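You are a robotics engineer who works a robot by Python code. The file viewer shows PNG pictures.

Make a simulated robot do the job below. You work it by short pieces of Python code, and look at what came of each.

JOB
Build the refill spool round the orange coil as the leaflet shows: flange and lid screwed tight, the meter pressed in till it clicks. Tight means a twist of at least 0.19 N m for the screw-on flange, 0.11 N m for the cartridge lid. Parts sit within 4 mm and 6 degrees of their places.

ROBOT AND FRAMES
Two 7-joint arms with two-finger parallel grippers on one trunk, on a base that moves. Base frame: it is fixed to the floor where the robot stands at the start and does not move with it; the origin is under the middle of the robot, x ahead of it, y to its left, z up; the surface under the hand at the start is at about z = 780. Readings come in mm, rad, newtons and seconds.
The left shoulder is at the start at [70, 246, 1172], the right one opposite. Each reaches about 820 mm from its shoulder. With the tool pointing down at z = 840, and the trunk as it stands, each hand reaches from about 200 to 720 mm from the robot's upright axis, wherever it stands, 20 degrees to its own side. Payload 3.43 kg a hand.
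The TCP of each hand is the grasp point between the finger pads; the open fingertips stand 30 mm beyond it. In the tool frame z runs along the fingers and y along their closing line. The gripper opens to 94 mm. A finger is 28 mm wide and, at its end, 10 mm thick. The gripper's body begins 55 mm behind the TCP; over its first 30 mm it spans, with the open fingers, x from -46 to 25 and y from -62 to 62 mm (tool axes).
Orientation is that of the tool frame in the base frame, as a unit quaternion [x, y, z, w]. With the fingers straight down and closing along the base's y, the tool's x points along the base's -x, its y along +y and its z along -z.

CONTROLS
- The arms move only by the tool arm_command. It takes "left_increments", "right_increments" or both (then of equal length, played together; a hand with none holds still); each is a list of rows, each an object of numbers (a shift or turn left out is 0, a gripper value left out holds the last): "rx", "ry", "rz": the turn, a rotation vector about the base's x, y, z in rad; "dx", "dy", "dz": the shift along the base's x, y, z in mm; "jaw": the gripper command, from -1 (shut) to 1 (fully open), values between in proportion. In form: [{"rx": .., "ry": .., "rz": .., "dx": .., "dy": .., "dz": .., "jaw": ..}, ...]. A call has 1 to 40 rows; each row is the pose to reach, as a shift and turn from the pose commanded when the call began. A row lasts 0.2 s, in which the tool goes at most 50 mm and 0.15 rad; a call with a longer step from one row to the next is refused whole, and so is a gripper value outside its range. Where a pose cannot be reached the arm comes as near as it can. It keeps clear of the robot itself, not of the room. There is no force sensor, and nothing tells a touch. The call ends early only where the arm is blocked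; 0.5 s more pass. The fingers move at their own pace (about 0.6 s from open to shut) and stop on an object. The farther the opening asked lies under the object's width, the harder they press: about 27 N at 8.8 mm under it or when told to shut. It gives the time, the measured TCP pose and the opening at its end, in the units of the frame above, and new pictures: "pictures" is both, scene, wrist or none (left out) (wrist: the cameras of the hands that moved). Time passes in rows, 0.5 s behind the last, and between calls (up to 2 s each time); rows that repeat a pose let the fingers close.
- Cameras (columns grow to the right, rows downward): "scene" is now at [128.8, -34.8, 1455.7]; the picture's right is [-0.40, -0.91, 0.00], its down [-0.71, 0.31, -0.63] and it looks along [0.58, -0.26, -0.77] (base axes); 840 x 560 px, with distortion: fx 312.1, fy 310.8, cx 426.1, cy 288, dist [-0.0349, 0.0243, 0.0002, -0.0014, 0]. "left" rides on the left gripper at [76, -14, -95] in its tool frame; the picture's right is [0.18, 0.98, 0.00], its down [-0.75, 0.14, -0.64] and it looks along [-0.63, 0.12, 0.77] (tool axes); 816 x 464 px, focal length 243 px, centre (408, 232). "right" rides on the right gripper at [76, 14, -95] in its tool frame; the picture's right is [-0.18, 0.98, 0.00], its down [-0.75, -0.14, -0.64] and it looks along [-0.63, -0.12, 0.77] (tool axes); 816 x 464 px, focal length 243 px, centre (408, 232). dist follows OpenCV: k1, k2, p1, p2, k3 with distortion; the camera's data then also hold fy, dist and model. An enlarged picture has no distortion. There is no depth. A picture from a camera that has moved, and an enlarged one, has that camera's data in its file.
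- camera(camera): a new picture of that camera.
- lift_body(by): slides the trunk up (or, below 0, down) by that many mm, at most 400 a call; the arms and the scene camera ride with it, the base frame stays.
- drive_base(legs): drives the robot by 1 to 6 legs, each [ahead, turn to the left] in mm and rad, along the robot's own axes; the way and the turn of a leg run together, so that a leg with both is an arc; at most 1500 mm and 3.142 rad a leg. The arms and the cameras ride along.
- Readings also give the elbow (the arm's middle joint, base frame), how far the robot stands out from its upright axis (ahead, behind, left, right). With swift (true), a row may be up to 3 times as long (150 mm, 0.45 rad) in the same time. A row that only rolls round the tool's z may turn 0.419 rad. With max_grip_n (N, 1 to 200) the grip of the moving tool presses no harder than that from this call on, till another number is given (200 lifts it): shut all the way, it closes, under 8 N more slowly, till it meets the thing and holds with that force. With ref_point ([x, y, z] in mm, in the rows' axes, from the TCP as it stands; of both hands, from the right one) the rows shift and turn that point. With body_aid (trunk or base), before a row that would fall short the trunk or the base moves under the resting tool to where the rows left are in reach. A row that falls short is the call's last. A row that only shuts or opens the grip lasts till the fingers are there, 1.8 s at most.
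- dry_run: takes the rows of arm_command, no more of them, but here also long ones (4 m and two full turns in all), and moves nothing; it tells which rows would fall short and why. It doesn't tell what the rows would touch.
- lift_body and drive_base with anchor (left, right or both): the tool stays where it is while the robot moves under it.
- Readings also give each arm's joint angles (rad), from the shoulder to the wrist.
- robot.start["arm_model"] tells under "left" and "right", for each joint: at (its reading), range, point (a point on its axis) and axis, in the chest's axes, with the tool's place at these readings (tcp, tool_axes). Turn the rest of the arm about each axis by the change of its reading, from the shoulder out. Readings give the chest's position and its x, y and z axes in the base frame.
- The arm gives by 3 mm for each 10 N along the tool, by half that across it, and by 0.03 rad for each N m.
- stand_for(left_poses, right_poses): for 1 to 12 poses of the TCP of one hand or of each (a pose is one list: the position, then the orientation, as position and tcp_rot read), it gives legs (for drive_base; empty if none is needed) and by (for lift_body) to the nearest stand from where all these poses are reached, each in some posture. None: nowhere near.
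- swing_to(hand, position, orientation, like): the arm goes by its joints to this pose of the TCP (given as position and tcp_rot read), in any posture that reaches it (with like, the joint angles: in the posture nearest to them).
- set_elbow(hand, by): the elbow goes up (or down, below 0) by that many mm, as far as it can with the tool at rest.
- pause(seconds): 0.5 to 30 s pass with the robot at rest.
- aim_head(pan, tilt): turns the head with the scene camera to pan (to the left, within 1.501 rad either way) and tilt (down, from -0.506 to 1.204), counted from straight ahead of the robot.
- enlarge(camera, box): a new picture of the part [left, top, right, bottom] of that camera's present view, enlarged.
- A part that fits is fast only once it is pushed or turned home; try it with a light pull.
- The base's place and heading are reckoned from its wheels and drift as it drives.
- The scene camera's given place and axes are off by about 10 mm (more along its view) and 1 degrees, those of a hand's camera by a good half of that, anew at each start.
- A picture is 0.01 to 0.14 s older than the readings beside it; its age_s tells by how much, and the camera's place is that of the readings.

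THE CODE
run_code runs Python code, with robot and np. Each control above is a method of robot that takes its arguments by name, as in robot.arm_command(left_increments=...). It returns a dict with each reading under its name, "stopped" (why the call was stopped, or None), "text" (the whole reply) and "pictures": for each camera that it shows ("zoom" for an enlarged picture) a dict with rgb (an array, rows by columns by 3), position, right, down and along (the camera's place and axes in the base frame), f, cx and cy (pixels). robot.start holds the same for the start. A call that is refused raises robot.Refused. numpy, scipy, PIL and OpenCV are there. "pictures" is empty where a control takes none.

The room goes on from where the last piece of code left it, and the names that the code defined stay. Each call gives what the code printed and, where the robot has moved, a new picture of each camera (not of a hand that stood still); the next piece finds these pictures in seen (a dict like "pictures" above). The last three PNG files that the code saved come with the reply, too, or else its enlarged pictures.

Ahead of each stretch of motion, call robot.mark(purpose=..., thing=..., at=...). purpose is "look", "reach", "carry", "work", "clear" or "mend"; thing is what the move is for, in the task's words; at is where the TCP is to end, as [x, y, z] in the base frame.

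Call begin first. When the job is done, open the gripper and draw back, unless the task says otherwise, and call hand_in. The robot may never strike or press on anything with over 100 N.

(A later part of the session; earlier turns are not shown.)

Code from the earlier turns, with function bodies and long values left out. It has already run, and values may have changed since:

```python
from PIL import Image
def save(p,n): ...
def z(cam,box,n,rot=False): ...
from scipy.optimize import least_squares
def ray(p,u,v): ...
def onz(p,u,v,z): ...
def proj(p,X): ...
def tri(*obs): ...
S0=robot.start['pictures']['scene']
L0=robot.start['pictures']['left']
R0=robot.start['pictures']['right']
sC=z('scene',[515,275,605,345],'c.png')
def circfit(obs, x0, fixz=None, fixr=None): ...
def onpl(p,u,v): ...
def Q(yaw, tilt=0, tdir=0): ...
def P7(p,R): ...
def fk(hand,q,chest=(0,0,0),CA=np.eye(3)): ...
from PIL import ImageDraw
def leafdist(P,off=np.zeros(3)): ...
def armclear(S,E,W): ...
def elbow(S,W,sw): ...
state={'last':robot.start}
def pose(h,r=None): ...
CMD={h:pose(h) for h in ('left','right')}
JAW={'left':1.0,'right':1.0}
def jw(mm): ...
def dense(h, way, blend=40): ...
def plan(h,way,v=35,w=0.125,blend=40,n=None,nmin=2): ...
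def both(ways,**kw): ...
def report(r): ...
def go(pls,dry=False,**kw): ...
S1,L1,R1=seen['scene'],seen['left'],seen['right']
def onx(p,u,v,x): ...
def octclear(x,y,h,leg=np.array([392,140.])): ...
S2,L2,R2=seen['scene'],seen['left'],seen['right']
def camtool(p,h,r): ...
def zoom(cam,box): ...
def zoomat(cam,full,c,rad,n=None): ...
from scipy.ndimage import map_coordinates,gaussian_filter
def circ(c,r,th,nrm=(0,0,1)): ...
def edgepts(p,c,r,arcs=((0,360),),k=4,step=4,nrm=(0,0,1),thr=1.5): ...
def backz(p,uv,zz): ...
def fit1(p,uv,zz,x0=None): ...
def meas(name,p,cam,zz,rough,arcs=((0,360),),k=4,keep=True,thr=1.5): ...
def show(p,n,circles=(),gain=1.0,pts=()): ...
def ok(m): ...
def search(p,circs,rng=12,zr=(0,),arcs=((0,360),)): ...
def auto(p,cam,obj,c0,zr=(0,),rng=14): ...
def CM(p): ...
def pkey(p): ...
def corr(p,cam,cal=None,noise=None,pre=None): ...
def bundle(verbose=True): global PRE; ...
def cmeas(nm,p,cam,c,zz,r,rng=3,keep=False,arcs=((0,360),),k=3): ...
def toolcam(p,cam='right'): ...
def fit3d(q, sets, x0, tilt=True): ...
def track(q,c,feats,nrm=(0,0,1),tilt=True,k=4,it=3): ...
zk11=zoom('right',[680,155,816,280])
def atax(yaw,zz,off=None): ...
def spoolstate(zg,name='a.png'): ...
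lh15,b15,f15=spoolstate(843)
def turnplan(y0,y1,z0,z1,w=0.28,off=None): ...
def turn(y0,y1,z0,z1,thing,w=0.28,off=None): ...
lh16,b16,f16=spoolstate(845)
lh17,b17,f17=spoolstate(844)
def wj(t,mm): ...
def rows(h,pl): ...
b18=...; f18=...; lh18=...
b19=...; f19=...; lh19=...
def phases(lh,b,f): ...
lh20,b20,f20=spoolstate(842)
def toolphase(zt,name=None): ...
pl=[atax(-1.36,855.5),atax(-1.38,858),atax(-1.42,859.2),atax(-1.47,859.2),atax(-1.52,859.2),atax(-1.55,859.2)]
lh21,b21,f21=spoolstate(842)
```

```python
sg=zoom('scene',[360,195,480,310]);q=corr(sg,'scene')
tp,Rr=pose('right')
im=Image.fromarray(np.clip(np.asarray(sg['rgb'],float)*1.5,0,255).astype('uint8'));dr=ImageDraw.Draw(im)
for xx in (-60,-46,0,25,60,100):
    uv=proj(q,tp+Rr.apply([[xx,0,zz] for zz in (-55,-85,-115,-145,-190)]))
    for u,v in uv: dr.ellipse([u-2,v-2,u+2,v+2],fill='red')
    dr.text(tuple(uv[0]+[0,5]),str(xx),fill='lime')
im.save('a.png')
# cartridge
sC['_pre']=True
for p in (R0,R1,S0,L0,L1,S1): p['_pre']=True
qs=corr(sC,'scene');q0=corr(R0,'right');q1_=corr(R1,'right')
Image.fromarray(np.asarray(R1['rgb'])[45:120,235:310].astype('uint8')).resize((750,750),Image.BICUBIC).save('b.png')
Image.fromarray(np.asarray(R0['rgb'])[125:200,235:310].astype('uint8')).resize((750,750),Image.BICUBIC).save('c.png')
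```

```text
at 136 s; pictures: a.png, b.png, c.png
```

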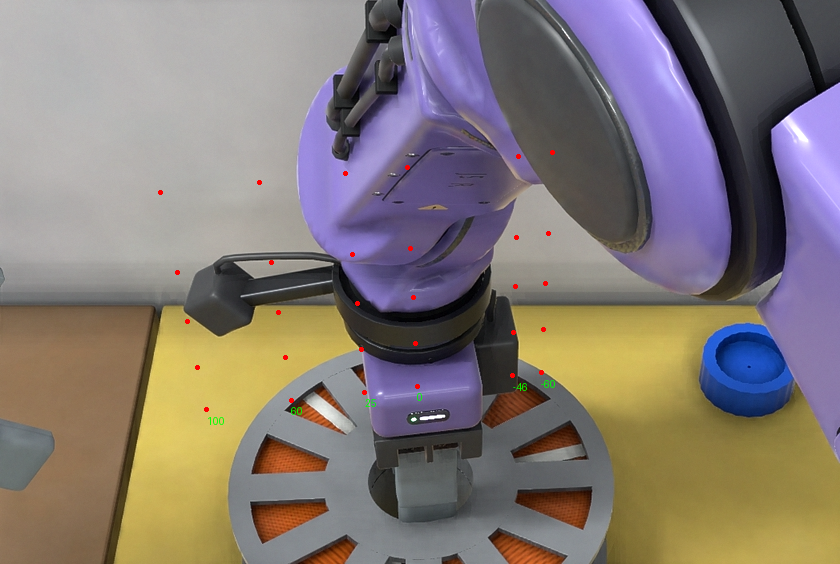

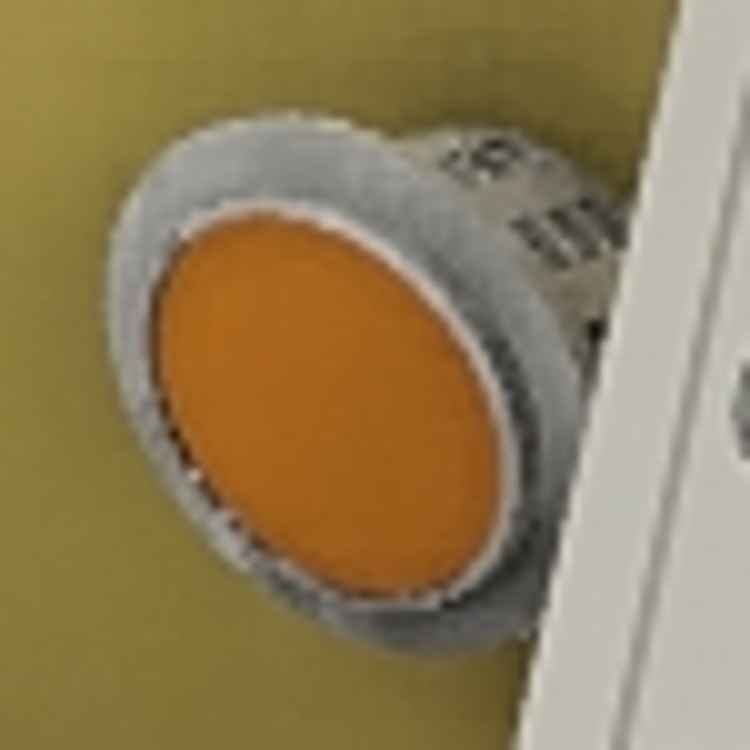

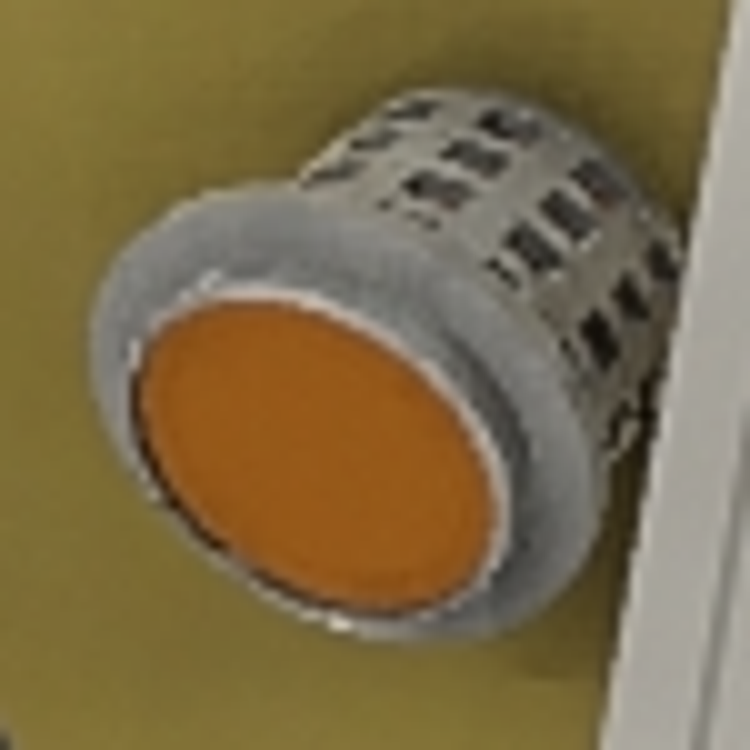

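```python
a1=[(235+u/10-.5,45+v/10-.5) for u,v in [(160,330),(200,235),(280,213),(400,275),(480,390),(502,480),(470,560),(380,597),(280,545),(190,440)]]
a0=[(235+u/10-.5,125+v/10-.5) for u,v in [(140,410),(180,325),(260,298),(380,345),(470,440),(497,520),(460,595),(380,612),(260,565),(170,480)]]
print('fill',circfit([(qs,[(327,240),(345,208),(385,200),(440,217),(468,252),(474,277),(455,305),(420,314),(370,297),(337,268)]),(q1_,a1),(q0,a0)],[395,-481,850,22]))
c1=[(235+u/10-.5,45+v/10-.5) for u,v in [(107,300),(150,190),(200,545-5),(300,620),(430,657),(520,630)]]
c0=[(235+u/10-.5,125+v/10-.5) for u,v in [(90,350),(130,255),(110,440),(400,641),(480,635),(570,570)]]
print('collar',circfit([(qs,[(286,255),(300,215),(345,192),(470,225),(500,290),(480,332),(425,349),(350,332),(300,290)]),(q1_,c1),(q0,c0)],[395,-481,845,31]))
for zz in (846,850,854,858): print(zz,'neck',circfit([(qs,[(319,240),(335,207),(380,195),(440,212),(478,250),(483,280),(460,312),(420,322),(365,303),(330,272)])],[395,-481,850,22],fixz=zz))
print('bottom',circfit([(corr(zk11,'right'),[(513,205),(530,160),(600,105),(700,55),(770,40)]),(qs,[(285,415),(320,438),(360,445),(395,436)])],[395,-481,782,25],fixz=781.5))
print('leaflet TR',tri((corr(S1,'scene'),543,243),(q1_,274,179)),'BR',tri((corr(S0,'scene'),543,372),(q0,321,53)),'foot',onz(corr(zk11,'right'),92,330,783))
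print('leaflet TL',tri((corr(S2,'scene'),426,325),(corr(S0,'scene'),319,286)))
```

```text
fill (array([ 396.85 , -487.822,  856.363,   20.534]), 1.13)
collar (array([ 397.96 , -489.601,  848.273,   29.644]), 1.24)
846 neck (array([ 402.437, -495.801,  846.   ,   23.363]), 0.42)
850 neck (array([ 400.652, -492.822,  850.   ,   23.209]), 0.41)
854 neck (array([ 398.868, -489.842,  854.   ,   23.056]), 0.41)
858 neck (array([ 397.083, -486.862,  858.   ,   22.903]), 0.41)
bottom (array([ 400.157, -494.07 ,  781.5  ,   23.76 ]), 0.45)
leaflet TR (array([ 441.131, -413.522, 1050.915]), [0.3, 0.3]) BR (array([ 296.783, -393.516,  785.001]), [0.0, 0.0]) foot [ 486.027 -426.358  783.   ]
leaflet TL (array([ 509.78 ,   -4.28 , 1053.527]), [0.4, 0.4])
at 136 s; pictures: none, as the robot has not moved
```

```python
LT0=np.array([510,-4,1052.]);LT1=np.array([441,-414,1052.]);LB0=np.array([367,16,782.]);LB1=np.array([297,-394,782.])
print('room corner',tri((corr(S0,'scene'),583,291),(q1_,228,172)),'wall',onz(q1_,131,0,80),onz(q0,233,195,80))
def shoulder(h='right'):
    r=state['last'];return fk(h,r[h+'_joint angles'],r['chest position'],np.array(r['chest axes']))[0][1]
HP=np.array([[x,y,zz] for x in (-47,0,25) for y in (-62,0,62) for zz in (-55,-85,-115)]+[[x,y,zz] for x in (-14,14) for y in (-57,57) for zz in (30,0)]+[[47*np.cos(a),47*np.sin(a),zz] for a in np.arange(0,6.2,.5) for zz in (-140,-190)]+[[x,y,zz] for x in (70,102) for y in (-5,35) for zz in (-85,-120)],float)
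def pathcheck(pl,sw=(-0.9,0,0.6,1.2)):
    S=shoulder();res=[]
    for p,R,_ in pl:
        W=p+R.apply([0,0,-190]);res.append([leafdist(p+R.apply(HP)).min()]+[armclear(S,elbow(S,W,s),W) if elbow(S,W,s) is not None else -99 for s in sw]+[np.linalg.norm(W-S)])
    res=np.array(res);print('rows',len(pl),'hand gap %.0f'%res[:,0].min(),'arm gaps',res[:,1:-1].min(0).round(),'reach %.0f..%.0f'%(res[:,-1].min(),res[:,-1].max()))
def swivel():
    r=state['last'];pts=fk('right',r['right_joint angles'],r['chest position'],np.array(r['chest axes']))[0];S,E,W=pts[1],pts[3],pts[5]
    u=(W-S)/np.linalg.norm(W-S);e1=np.array([0,0,1.])-u*u[2];e1/=np.linalg.norm(e1);e2=np.cross(u,e1);return np.arctan2((E-S)@e2,(E-S)@e1)
print('swivel now',swivel())
p0=CMD['right'][0]
wayK=[(p0+[0,0,55],Q(-1.45),25),((655,-380,985),Q(0.15),50),((540,-535,985),Q(1.05),66),((399,-505,960),Q(1.40),66),((399,-491,925),Q(1.40),66)]
JAWs=JAW['right'];JAW['right']=jw(16)
plK=[(p0,Q(-1.55),jw(16))]+plan('right',wayK,v=40,w=0.14,blend=60);JAW['right']=JAWs
pathcheck(plK);print(ok({'right':plK}))
```

```text
room corner (array([  684.44 , -1106.972,   281.316]), [14.9, 14.9]) wall [  127.747 -1221.345    80.   ] [  765.271 -1283.331    80.   ]
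swivel now -0.20103812561961448
rows 27 hand gap 32 arm gaps [56. 62. 62. 62.] reach 330..522
True
at 138 s; pictures: scene
```

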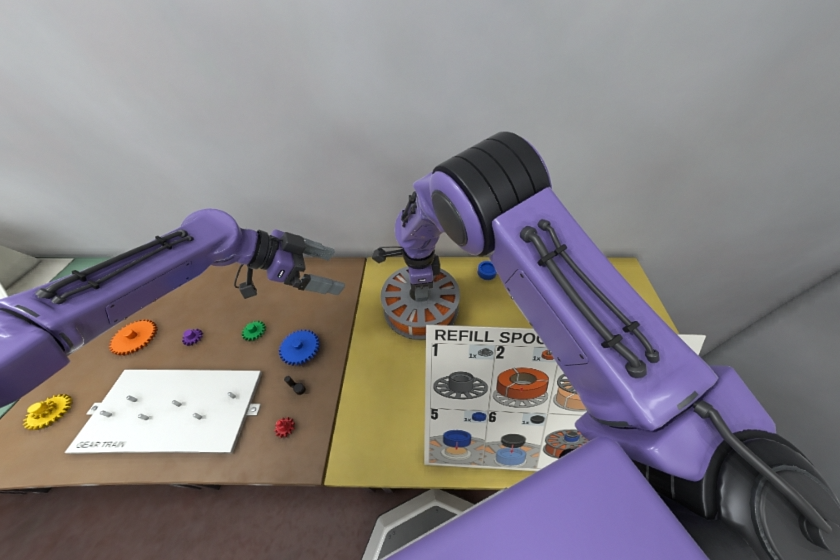

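```python
p0=CMD['right'][0]
pl=[(p0,Q(-1.55),jw(16))]+[(p0+[0,0,d],Q(-1.55),jw(16)) for d in (6,20,32)]
robot.mark(purpose='clear',thing='screw-on flange',at=[float(x) for x in pl[-1][0]])
r=go({'right':pl})
zs22=zoom('right',[320,130,490,255]);zl22=None
wayK=[((655,-380,985),Q(0.15),50),((540,-535,985),Q(1.05),66),((399,-505,960),Q(1.40),66),((399,-491,925),Q(1.40),66)]
plK=plan('right',wayK,v=40,w=0.14,blend=60);pathcheck(plK)
if ok({'right':plK}):
    robot.mark(purpose='reach',thing='cartridge',at=[399,-491,925])
    r=go({'right':plK});print('swivel',swivel())
    zk23=zoom('right',[335,115,481,235]);save(zk23,'a.png')
```

```text
t 139.9 stopped None chest [123.0, 18.8, 1170.6] base [127.4, 17.9, 0.308]
left [708.3 185.6 995.7] err [0.591 0.337 0.482] [ 0.    -0.003  0.004] open 94.0 q [1.724, 0.328, 1.154, 1.122, -0.176, -1.052, -0.998] elbow [361.8, 425.3, 1203.9] clear 328
right [737.2 -12.8 893. ] err [-1.532 -0.043  1.8  ] [0.003 0.003 0.002] open 16.0 q [2.154, -0.185, -0.117, 1.41, 0.529, -0.895, 1.972] elbow [491.8, -69.8, 1305.4] clear 127
rows 25 hand gap 32 arm gaps [56. 62. 62. 62.] reach 330..511
t 145.5 stopped None chest [122.9, 18.8, 1170.6] base [127.4, 17.9, 0.308]
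left [708.4 185.  996.1] err [ 0.691 -0.263  0.882] [-0.002 -0.004  0.006] open 94.0 q [1.724, 0.328, 1.154, 1.122, -0.176, -1.051, -0.998] elbow [361.8, 425.3, 1203.9] clear 328
right [ 400.8 -490.5  924.9] err [ 1.8  0.5 -0.1] [-0.001  0.004 -0.001] open 65.9 q [2.955, 0.483, -1.41, 2.227, 0.391, -0.49, -2.635] elbow [360.9, -333.5, 1408.3] clear 61
swivel -0.11161524462945084
at 146 s; pictures: scene, right, a.png
```

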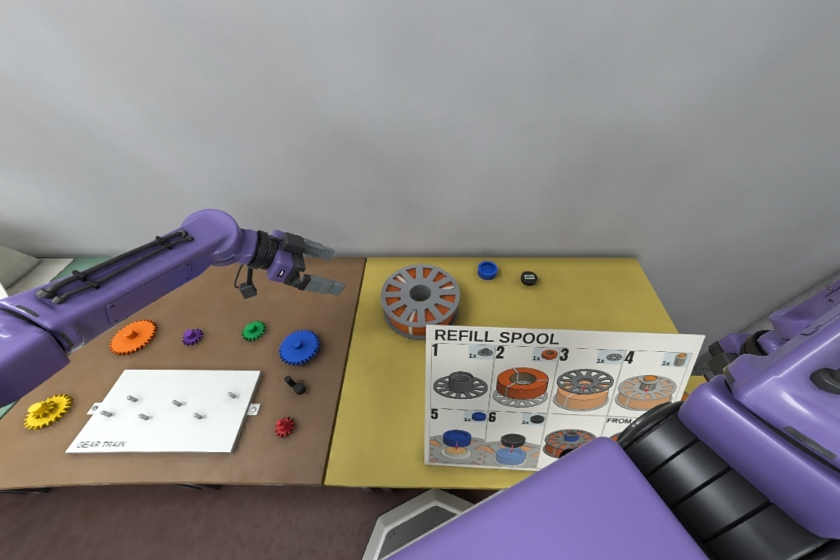

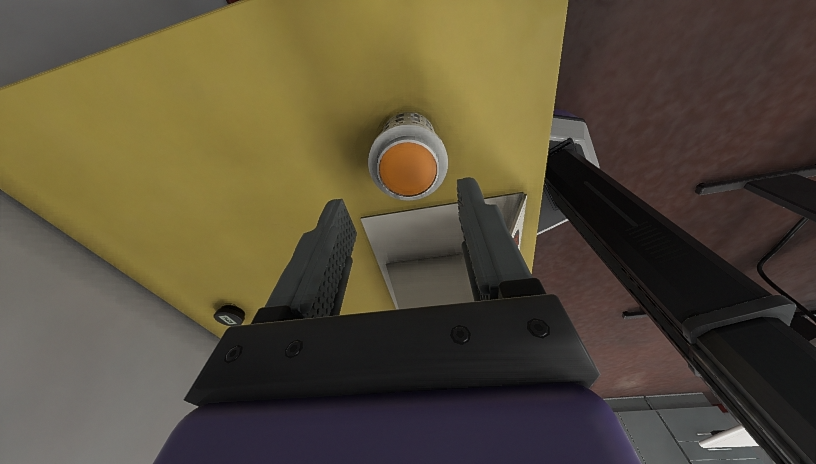

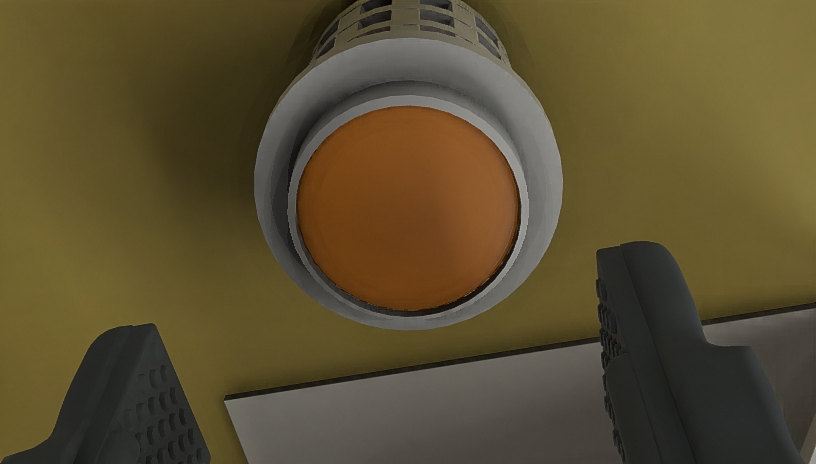

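```python
R23=seen['right']
zk23=zoom('right',[340,105,476,205]);q=corr(zk23,'right')
show(zk23,'a.png',gain=1.8)
ss23=zoom('scene',[370,255,480,345]);sl23=zoom('scene',[450,235,590,328])
print(zk23['position'],zk23['f'])
```

```text
[ 376.2 -564.5 1020.4] 1128.3
at 146 s; pictures: a.png
```

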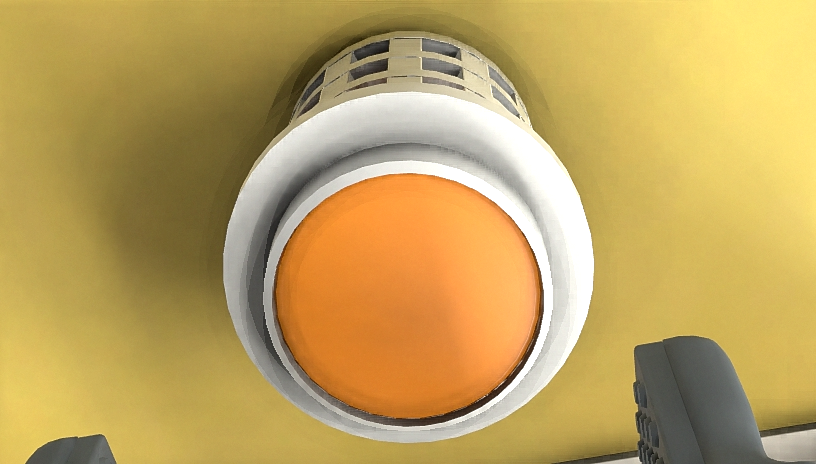

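```python
def snap(p,pts,zz,k=3):
    x=fit1(p,pts,zz)[0];P=backz(p,pts,zz);out=[]
    for X in P:
        a=np.degrees(np.arctan2(X[1]-x[1],X[0]-x[0]));e=edgepts(p,[x[0],x[1],zz],np.hypot(*(X[:2]-x[:2])),((a-6,a+6.1),),k=k,step=3)
        out+=list(e)
    return np.array(out)
def multifit(views,init,c0,fix={}):
    names=list(init)
    def f(x):
        out=[]
        for nm,q,uv in views:
            i=names.index(nm);zz,r_=x[2+2*i:4+2*i]
            if nm in fix: zz=fix[nm]
            out.append(np.linalg.norm(backz(q,uv,zz)[:,:2]-x[:2],axis=1)-r_)
        out.append((x[2:]-np.ravel([init[n] for n in names]))*0.01)
        return np.concatenate(out)
    s=least_squares(f,np.r_[c0,np.ravel([init[n] for n in names])],loss='cauchy',f_scale=.2)
    print('centre',s.x[:2],'med res %.3f'%np.median(np.abs(s.fun)))
    for i,n in enumerate(names): print('  ',n,s.x[2+2*i:4+2*i])
    return s.x
qk=corr(zk23,'right');qs=corr(sC,'scene')
V=[('neck',qk,snap(qk,[(263,300),(280,220),(330,181),(410,160),(490,180),(540,235),(552,295),(525,375),(470,418),(400,428),(330,405),(280,355)],854)),
   ('collar',qk,snap(qk,[(223,255),(245,185),(320,112),(410,92),(500,115),(565,175),(593,265),(570,360),(490,425),(410,442),(310,412),(245,335)],846)),
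   ('root',qk,snap(qk,[(285,205),(320,168),(365,149),(410,143),(455,149),(500,172)],846)),
   ('foot',qk,snap(qk,[(305,90),(335,55),(370,37),(410,31),(450,38),(485,57),(515,90)],783))]
V2=[('neck',qs,snap(qs,[(319,240),(335,207),(380,195),(440,212),(478,250),(483,280),(460,312),(420,322),(365,303),(330,272)],854)),
    ('collar',qs,snap(qs,[(286,255),(300,215),(345,192),(470,225),(500,290),(480,332),(425,349),(350,332),(300,290)],846))]
init={'neck':(854,23),'collar':(846,30),'root':(846,23),'foot':(783,25)}
multifit(V+V2,init,[400,-491])
for zn in (850,852,854):
    print('neck at',zn);multifit(V,init,[400,-491],fix={'neck':zn})
qk['_ov']=[v[2] for v in V];show(qk,'a.png',gain=1.5);qs['_ov']=[v[2] for v in V2];show(qs,'b.png')
```

```text
centre [ 398.912 -493.135] med res 0.155
   neck [848.618  23.447]
   collar [843.624  31.564]
   root [840.514  23.387]
   foot [783.938  25.89 ]
neck at 850
centre [ 398.618 -493.777] med res 0.038
   neck [854.    23.24]
   collar [842.197  30.624]
   root [842.251  23.247]
   foot [785.972  25.667]
neck at 852
centre [ 398.27  -494.669] med res 0.038
   neck [854.     22.965]
   collar [844.291  30.261]
   root [844.344  22.971]
   foot [788.731  25.362]
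neck at 854
centre [ 397.922 -495.561] med res 0.038
   neck [854.    22.69]
   collar [846.385  29.897]
   root [846.437  22.696]
   foot [791.491  25.057]
at 146 s; pictures: a.png, b.png
```

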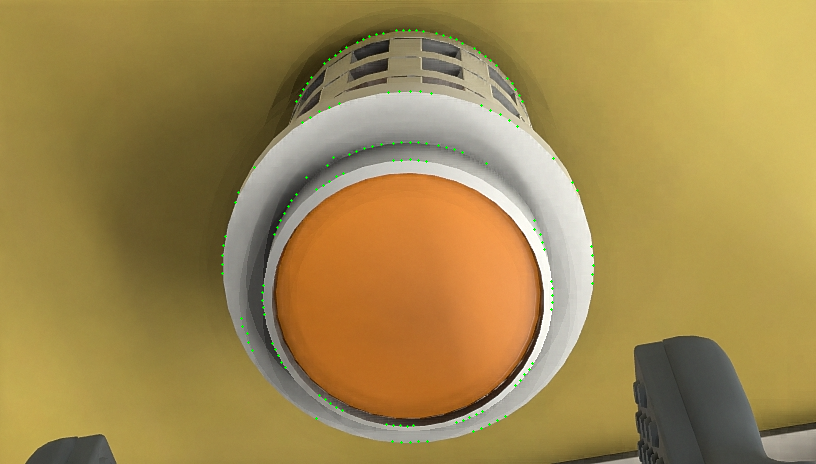

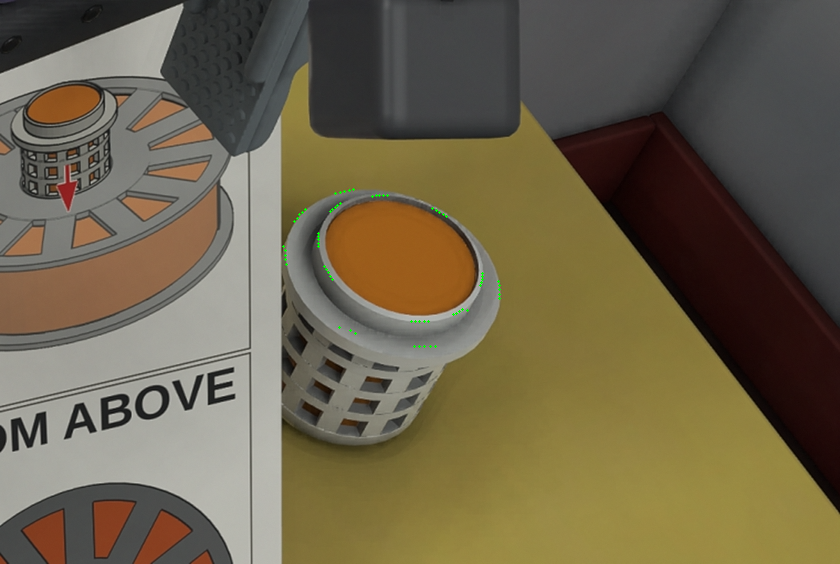

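```python
qt=toolcam(zk23)
c_,e=fit1(qt,V[0][2],925-848.3);print('neck in tool',c_)
p0,R_=CMD['right']
g=p0+R_.apply([c_[0]-0.7,c_[1]-0.15,925-870.5])
pl=plan('right',[(g+[0,0,22],R_,55),(g,R_,55)],v=16,blend=10)
pl+=[(g,R_,jw(55)),(g,R_,-1.0)]
pathcheck(pl)
if ok({'right':pl}):
    robot.mark(purpose='reach',thing='cartridge',at=[float(x) for x in g])
    r=go({'right':pl})
    zk24=zoom('right',[325,150,481,270]);q=toolcam(zk24)
    show(q,'a.png',gain=1.6,circles=[([0.7,0.15,22.2],23.45),([0.7,0.15,30.2],30.9)])
```

```text
neck in tool [ 1.775  3.277 23.499]
rows 8 hand gap 32 arm gaps [18. 43. 43. 43.] reach 331..343
t 148.1 stopped None chest [123.2, 18.6, 1170.5] base [127.4, 17.9, 0.308]
left [708.7 184.9 995.9] err [ 0.991 -0.363  0.682] [-0.003 -0.003  0.006] open 94.0 q [1.724, 0.328, 1.154, 1.122, -0.176, -1.051, -0.998] elbow [361.8, 425.3, 1203.9] clear 327
right [ 397.1 -490.5  872.1] err [1.364 1.028 1.6  ] [ 0.003 -0.003 -0.002] open 45.6 q [2.971, 0.672, -1.405, 2.187, 0.337, -0.321, -2.695] elbow [366.3, -375.1, 1376.2] clear 41
at 148 s; pictures: scene, right, a.png
```

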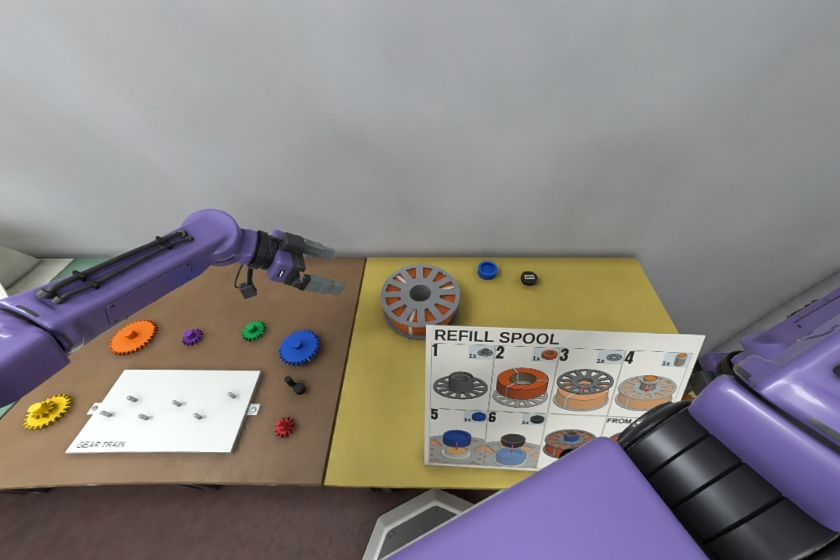

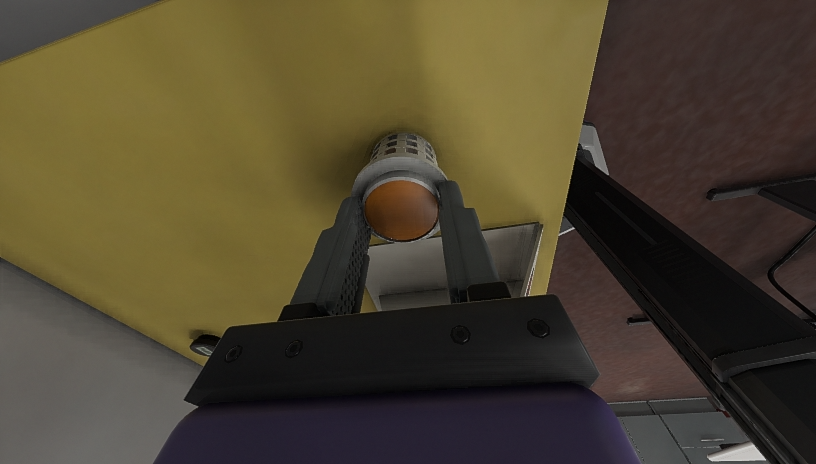

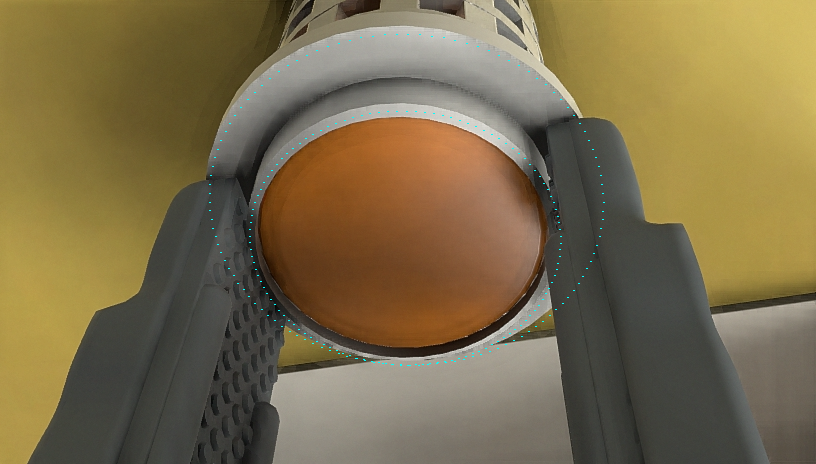

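```python
q=toolcam(zk24)
for rn in (23.2,23.45):
    s_=rn/23.45
    d=search(q,[([1.5,0,23],rn),([1.5,0,31],30.9*s_)],rng=3,zr=np.arange(-3,3.1,.5))
    print(rn,d,track(q,np.array([1.5,0,23])+d,[(rn,0,((-60,60),(150,215))),(30.9*s_,7.9,((-65,50),)),(rn,7.9,((-50,50),))],tilt=False))
show(q,'a.png',gain=1.6)
```

```text
23.2 [ 1.5  0.  -2. ] (array([ 2.262, -0.115, 22.362,  0.   ,  0.   ]), 0.076)
23.45 [ 0.75  0.   -1.5 ] (array([ 2.185,  0.054, 21.764,  0.   ,  0.   ]), 0.032)
at 148 s; pictures: a.png
```

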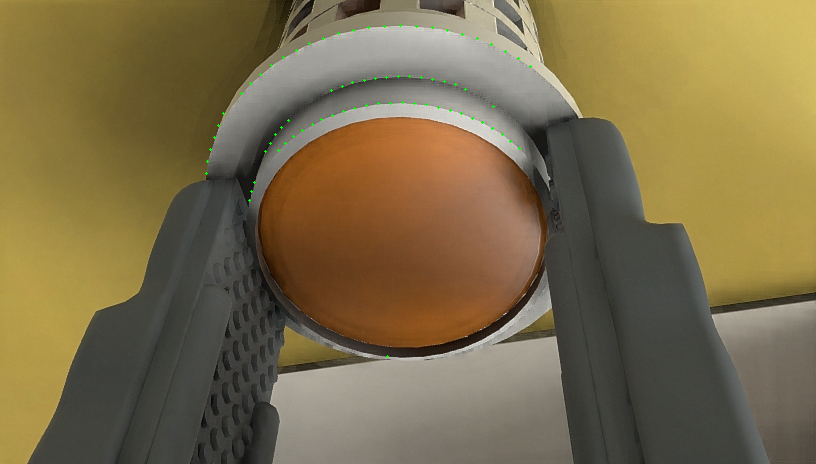

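```python
ko=np.array([2.2,0.05,0]);yawK=0.45
p0,R_=CMD['right'];tg=atax(yawK,946,ko)[0]
way=[(p0+[0,-6,85],R_,None),((540,-535,985),Q(1.2),None),((655,-380,985),Q(0.95),None),((733,-45,975),Q(0.5),None),(tg,Q(yawK),None)]
pl=plan('right',way,v=34,blend=60);pathcheck(pl)
if ok({'right':pl}):
    robot.mark(purpose='carry',thing='cartridge',at=[float(x) for x in tg])
    r=go({'right':pl});print('swivel',swivel())
    L25=robot.camera(camera='left')['pictures']['left'];lh25=zoom('left',[320,85,470,215]);sh25=zoom('scene',[370,240,480,335])
    zk25=zoom('right',[325,95,481,250])
    show(lh25,'a.png',gain=1.5);show(zk25,'b.png',gain=1.5);show(sh25,'c.png',gain=1.3)
```

```text
rows 26 hand gap 33 arm gaps [23. 45. 45. 45.] reach 334..512
t 153.9 stopped None chest [121.8, 18.8, 1172.9] base [127.4, 17.9, 0.308]
left [708.7 185.  995.8] err [ 0.991 -0.263  0.582] [-0.003 -0.003  0.006] open 94.0 q [1.723, 0.326, 1.154, 1.121, -0.178, -1.051, -1.0] elbow [361.7, 423.1, 1204.2] clear 327
right [741.3  -8.1 947.7] err [0.444 2.342 1.7  ] [ 0.  0. -0.] open 45.4 q [2.265, -0.223, -0.143, 1.424, 0.604, -1.021, -0.003] elbow [474.0, -66.4, 1329.6] clear 156
swivel -0.2528812012243166
at 154 s; pictures: scene, right, a.png, b.png, c.png
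```

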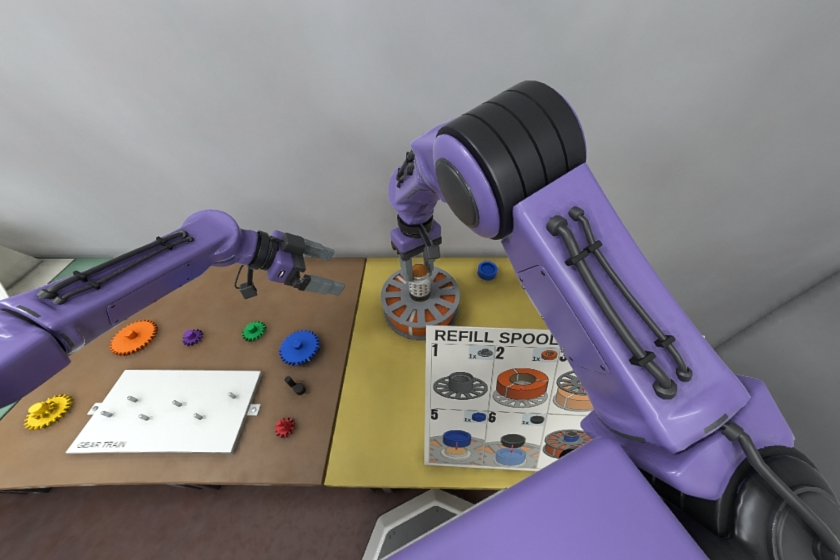

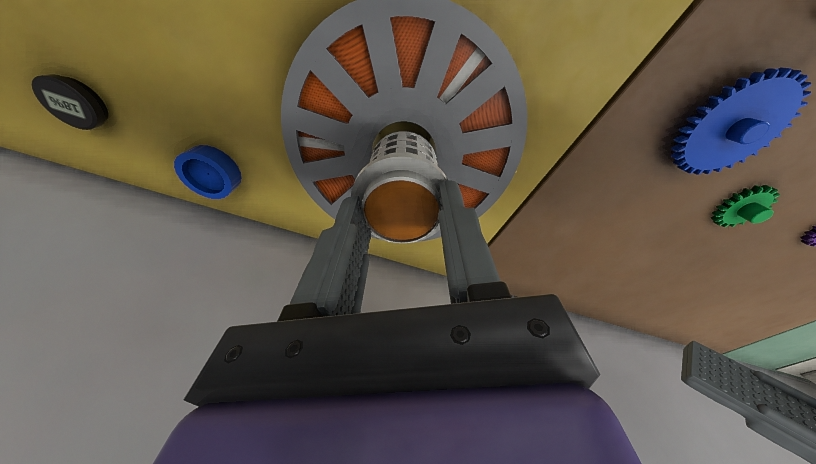

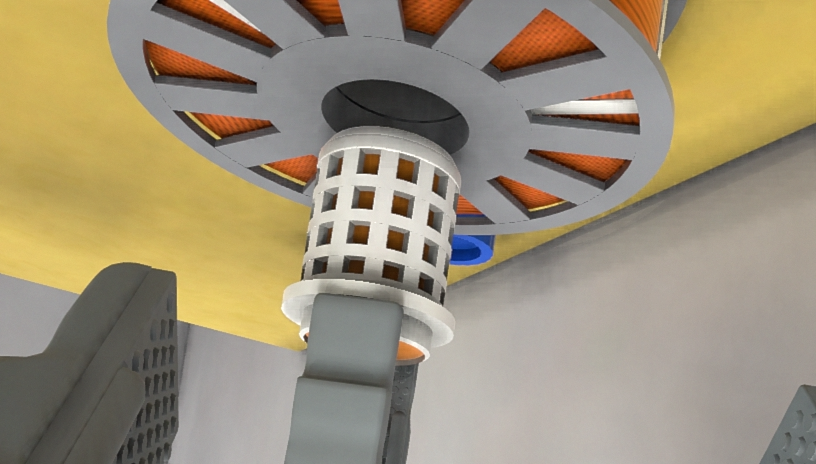

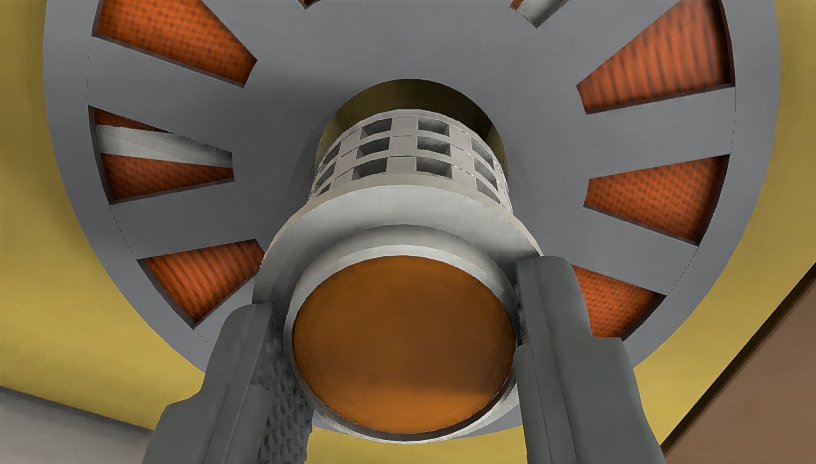

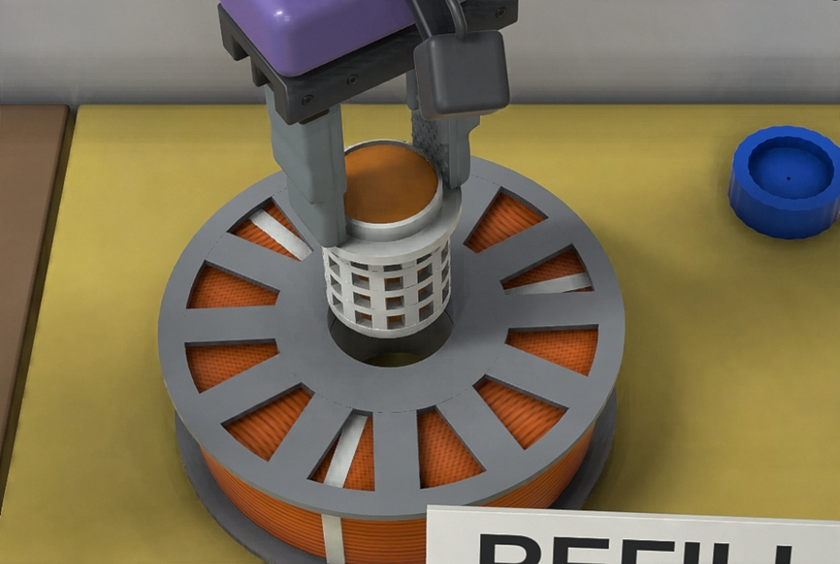

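```python
zF25=zoom('right',[275,0,535,235]);q=toolcam(zF25)
d=search(q,[([2,0,105],99.1)],rng=5,zr=(-2,-1,0,1,2),arcs=((60,140),(220,300)))
fl,e=track(q,np.array([2,0,105])+d,[(99.1,0,((65,140),(220,295))),(27.13,0,((-70,70),))],tilt=False);print('flange in tool',fl,e)
q=toolcam(zk25)
nk,e=track(q,[2.2,0,21.8],[(23.45,0,((-60,60),(150,215))),(30.9,7.9,((-65,50),)),(23.45,7.9,((-50,50),))],tilt=False);print('neck',nk,e)
# same foot edge as seen before the lift, while it stood on the table
for p in (zk25,):
    q=toolcam(p);uv=snap(q,[(322,165),(345,133),(375,115),(410,109),(445,115),(475,133),(497,163)],90)
    for zz in (88,90,92):
        P=backz(q,uv,zz)[:,:2];s=least_squares(lambda x:np.linalg.norm(P-x,axis=1)-26,[2,0],loss='cauchy',f_scale=.15);print('foot',zz,s.x,np.median(np.abs(s.fun)))
q['_ov']=[uv];show(q,'b.png',gain=1.5)
for p,cam,nm in ((lh25,'left','a.png'),(sh25,'scene','c.png')):
    q=corr(p,cam);az0=np.degrees(np.arctan2(q['position'][1]+10,q['position'][0]-739))
    d=search(q,[([739.5,-10,841.5],27.13),([739.5,-10,841.5],99.1)],rng=3,zr=(-1,0,1))
    f_,e=track(q,np.array([739.5,-10,841.5])+d,[(27.13,0,((az0-100,az0+100),)),(99.1,0,((az0+80,az0+280),))],tilt=False);print(cam,'bore',f_[:3],e)
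    # silhouette of the cage against the bore's axis
    u=(f_[:2]-q['position'][:2]);u/=np.linalg.norm(u);lat=np.array([-u[1],u[0],0]);g=gaussian_filter(np.asarray(p['rgb'],float),(.8,.8,0));pts=[]
    for hz in (18,20,22,30,36,44,50):
        s=np.arange(-32,32,.05);X=f_[:3]+[0,0,hz]+np.outer(s,lat);uv=proj(q,X);pr=map_coordinates(g[...,2],[uv[:,1],uv[:,0]],order=1);gr=np.gradient(pr)
        a=s[(s<-22.5)][np.argmax(gr[s<-22.5])];b=s[(s>22.5)][np.argmin(gr[s>22.5])];print('  h',hz,'lat',lat[:2],'mid %.2f half %.2f'%((a+b)/2,(b-a)/2));pts+=[f_[:3]+[0,0,hz]+a*lat,f_[:3]+[0,0,hz]+b*lat]
    show(q,nm,gain=1.4,pts=pts)
```

```text
flange in tool [  2.853  -0.235 105.771   0.      0.   ] 0.086
neck [ 1.471 -0.37  23.603  0.     0.   ] 0.094
foot 88 [ 1.867 -0.223] 0.028818902635702415
foot 90 [ 1.286 -0.313] 0.04108863679398311
foot 92 [ 0.703 -0.418] 0.06800801895630215
left bore [739.529 -10.309 841.323] 0.088
  h 18 lat [0.968 0.249] mid 0.75 half 26.00
  h 20 lat [0.968 0.249] mid 0.58 half 26.13
  h 22 lat [0.968 0.249] mid -0.32 half 25.28
  h 30 lat [0.968 0.249] mid -0.50 half 27.30
  h 36 lat [0.968 0.249] mid 0.40 half 24.65
  h 44 lat [0.968 0.249] mid 0.65 half 26.25
  h 50 lat [0.968 0.249] mid 0.50 half 24.65
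scene bore [740.353 -10.502 840.18 ] 0.055
  h 18 lat [0.06  0.998] mid 1.65 half 24.85
  h 20 lat [0.06  0.998] mid 1.18 half 24.83
  h 22 lat [0.06  0.998] mid 0.20 half 25.95
  h 30 lat [0.06  0.998] mid 1.93 half 24.58
  h 36 lat [0.06  0.998] mid 0.43 half 25.88
  h 44 lat [0.06  0.998] mid 1.50 half 24.70
  h 50 lat [0.06  0.998] mid 3.13 half 28.38
at 154 s; pictures: b.png, a.png, c.png
```

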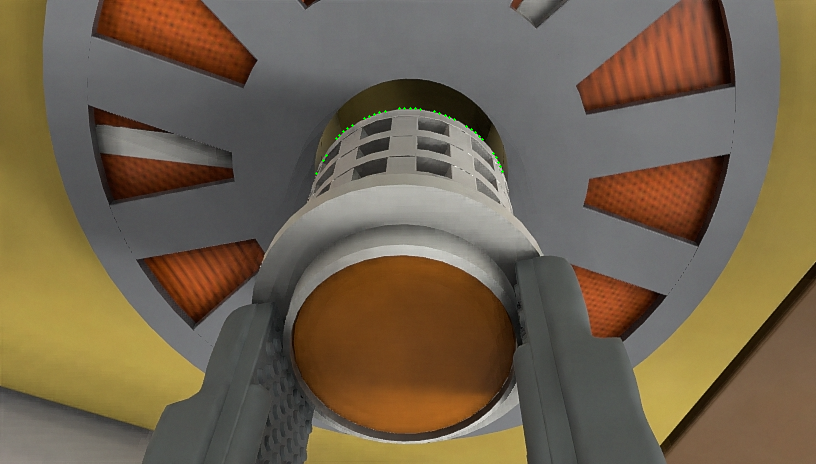

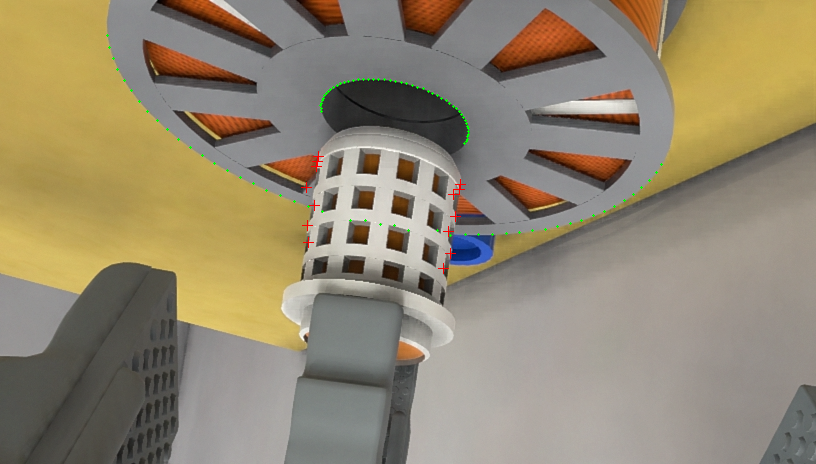

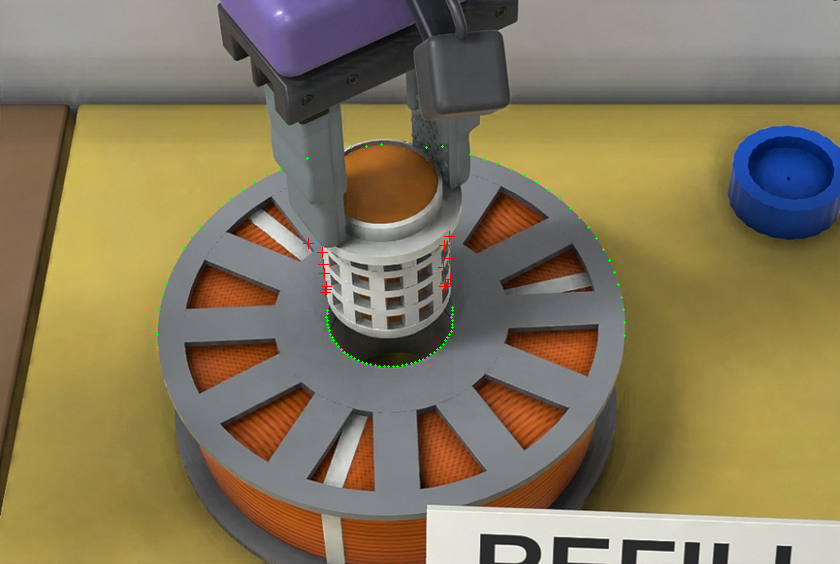

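```python
p0,R_=CMD['right'];tg=p0+[-0.65,-0.4,-22]
pl=plan('right',[(p0+[-0.65,-0.4,-6],R_,None),(tg,R_,None)],v=6,blend=3)
robot.mark(purpose='carry',thing='cartridge',at=[float(x) for x in tg])
r=go({'right':pl})
def sideview(name='a.png',box=[320,70,470,200]):
    p=zoom('left',box);show(p,name,gain=1.5);return p
lh26=sideview()
```

```text
t 155.7 stopped None chest [121.9, 18.8, 1172.8] base [127.4, 17.9, 0.308]
left [708.8 185.  995.8] err [ 1.091 -0.263  0.582] [-0.003 -0.003  0.006] open 94.0 q [1.723, 0.326, 1.154, 1.121, -0.178, -1.051, -1.0] elbow [361.7, 423.1, 1204.2] clear 327
right [740.9  -9.2 924.1] err [0.694 1.642 0.1  ] [ 0.  0. -0.] open 45.4 q [2.217, -0.222, -0.143, 1.419, 0.593, -0.97, -0.023] elbow [481.1, -64.1, 1319.8] clear 143
at 156 s; pictures: scene, right, a.png
```

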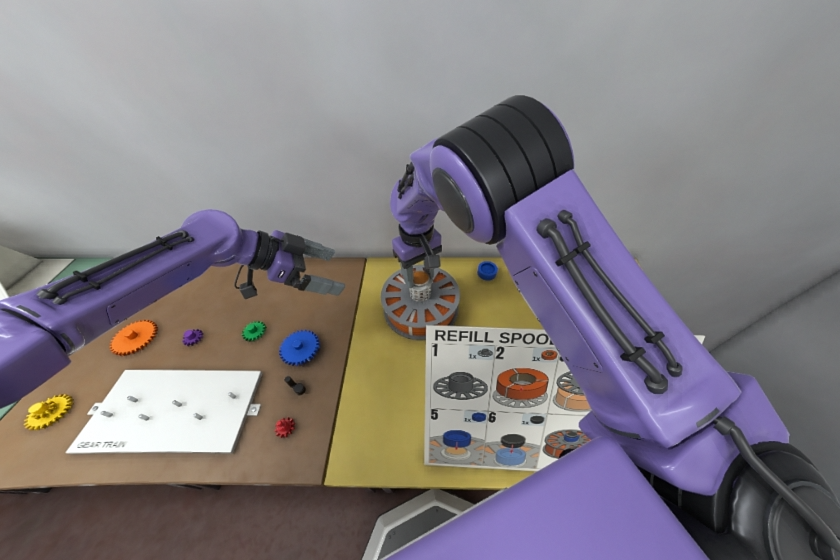

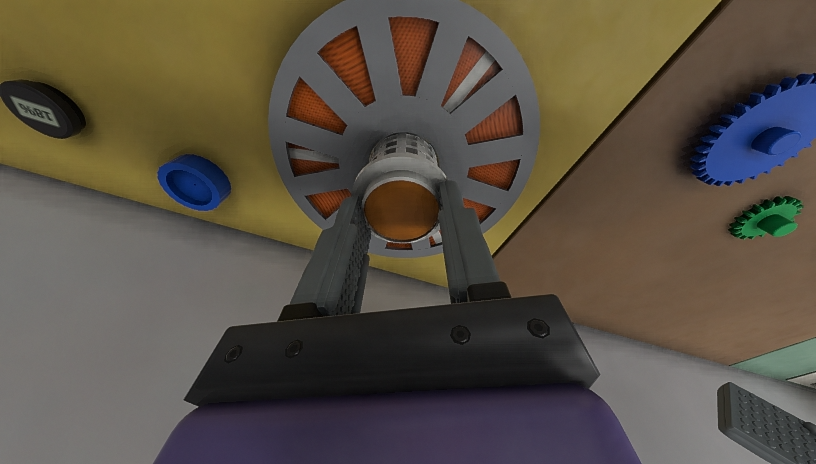

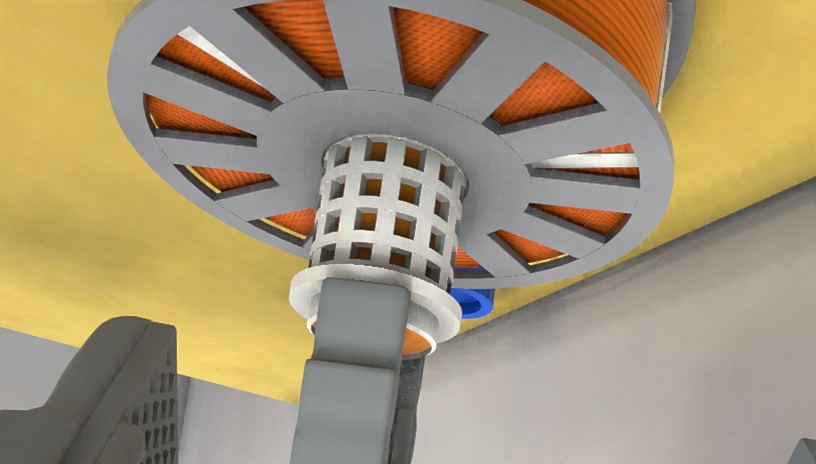

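```python
p0,R_=CMD['right'];tg=np.r_[p0[:2],870.0]
pl=plan('right',[(np.r_[p0[:2],880],R_,None)],v=9)[:-1]+[(np.r_[p0[:2],zz],R_,None) for zz in (878,875,872.5,870.7,870)]
robot.mark(purpose='work',thing='cartridge',at=[float(x) for x in tg])
r=go({'right':pl})
lh27=sideview(box=[325,65,461,160])
zk27=zoom('right',[325,140,481,260]);q=toolcam(zk27)
d=search(q,[([2,0,22],23.45),([2,0,29.9],30.9)],rng=2,zr=np.arange(-2,2.1,.5))
print('neck',track(q,np.array([2,0,22])+d,[(23.45,0,((-60,60),(150,215))),(30.9,7.9,((-65,50),)),(23.45,7.9,((-50,50),))],tilt=False))
zF27=zoom('right',[215,0,585,290]);q=toolcam(zF27);d=search(q,[([2,0,33],99.1)],rng=3,zr=np.arange(-3,3.1,1),arcs=((60,140),(220,300)))
print('flange',track(q,np.array([2,0,33])+d,[(99.1,0,((65,135),(225,295)))],tilt=False))
show(zk27,'b.png',gain=1.6)
```

```text
t 158.1 stopped None chest [121.8, 17.2, 1172.0] base [127.4, 17.9, 0.308]
left [707.3 184.2 995.9] err [-0.409 -1.063  0.682] [-0.002 -0.004  0.006] open 94.0 q [1.721, 0.326, 1.154, 1.121, -0.178, -1.049, -1.002] elbow [361.7, 423.1, 1204.2] clear 325
right [741.4  -9.8 877. ] err [1.194 1.042 7.   ] [ 0.002 -0.002 -0.   ] open 45.4 q [2.096, -0.208, -0.145, 1.368, 0.571, -0.883, -0.052] elbow [495.2, -64.7, 1289.1] clear 117
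neck (array([ 2.272,  0.085, 21.527,  0.   ,  0.   ]), 0.036)
flange (array([ 2.607,  0.63 , 35.491,  0.   ,  0.   ]), 0.014)
at 158 s; pictures: scene, right, a.png, b.png
```

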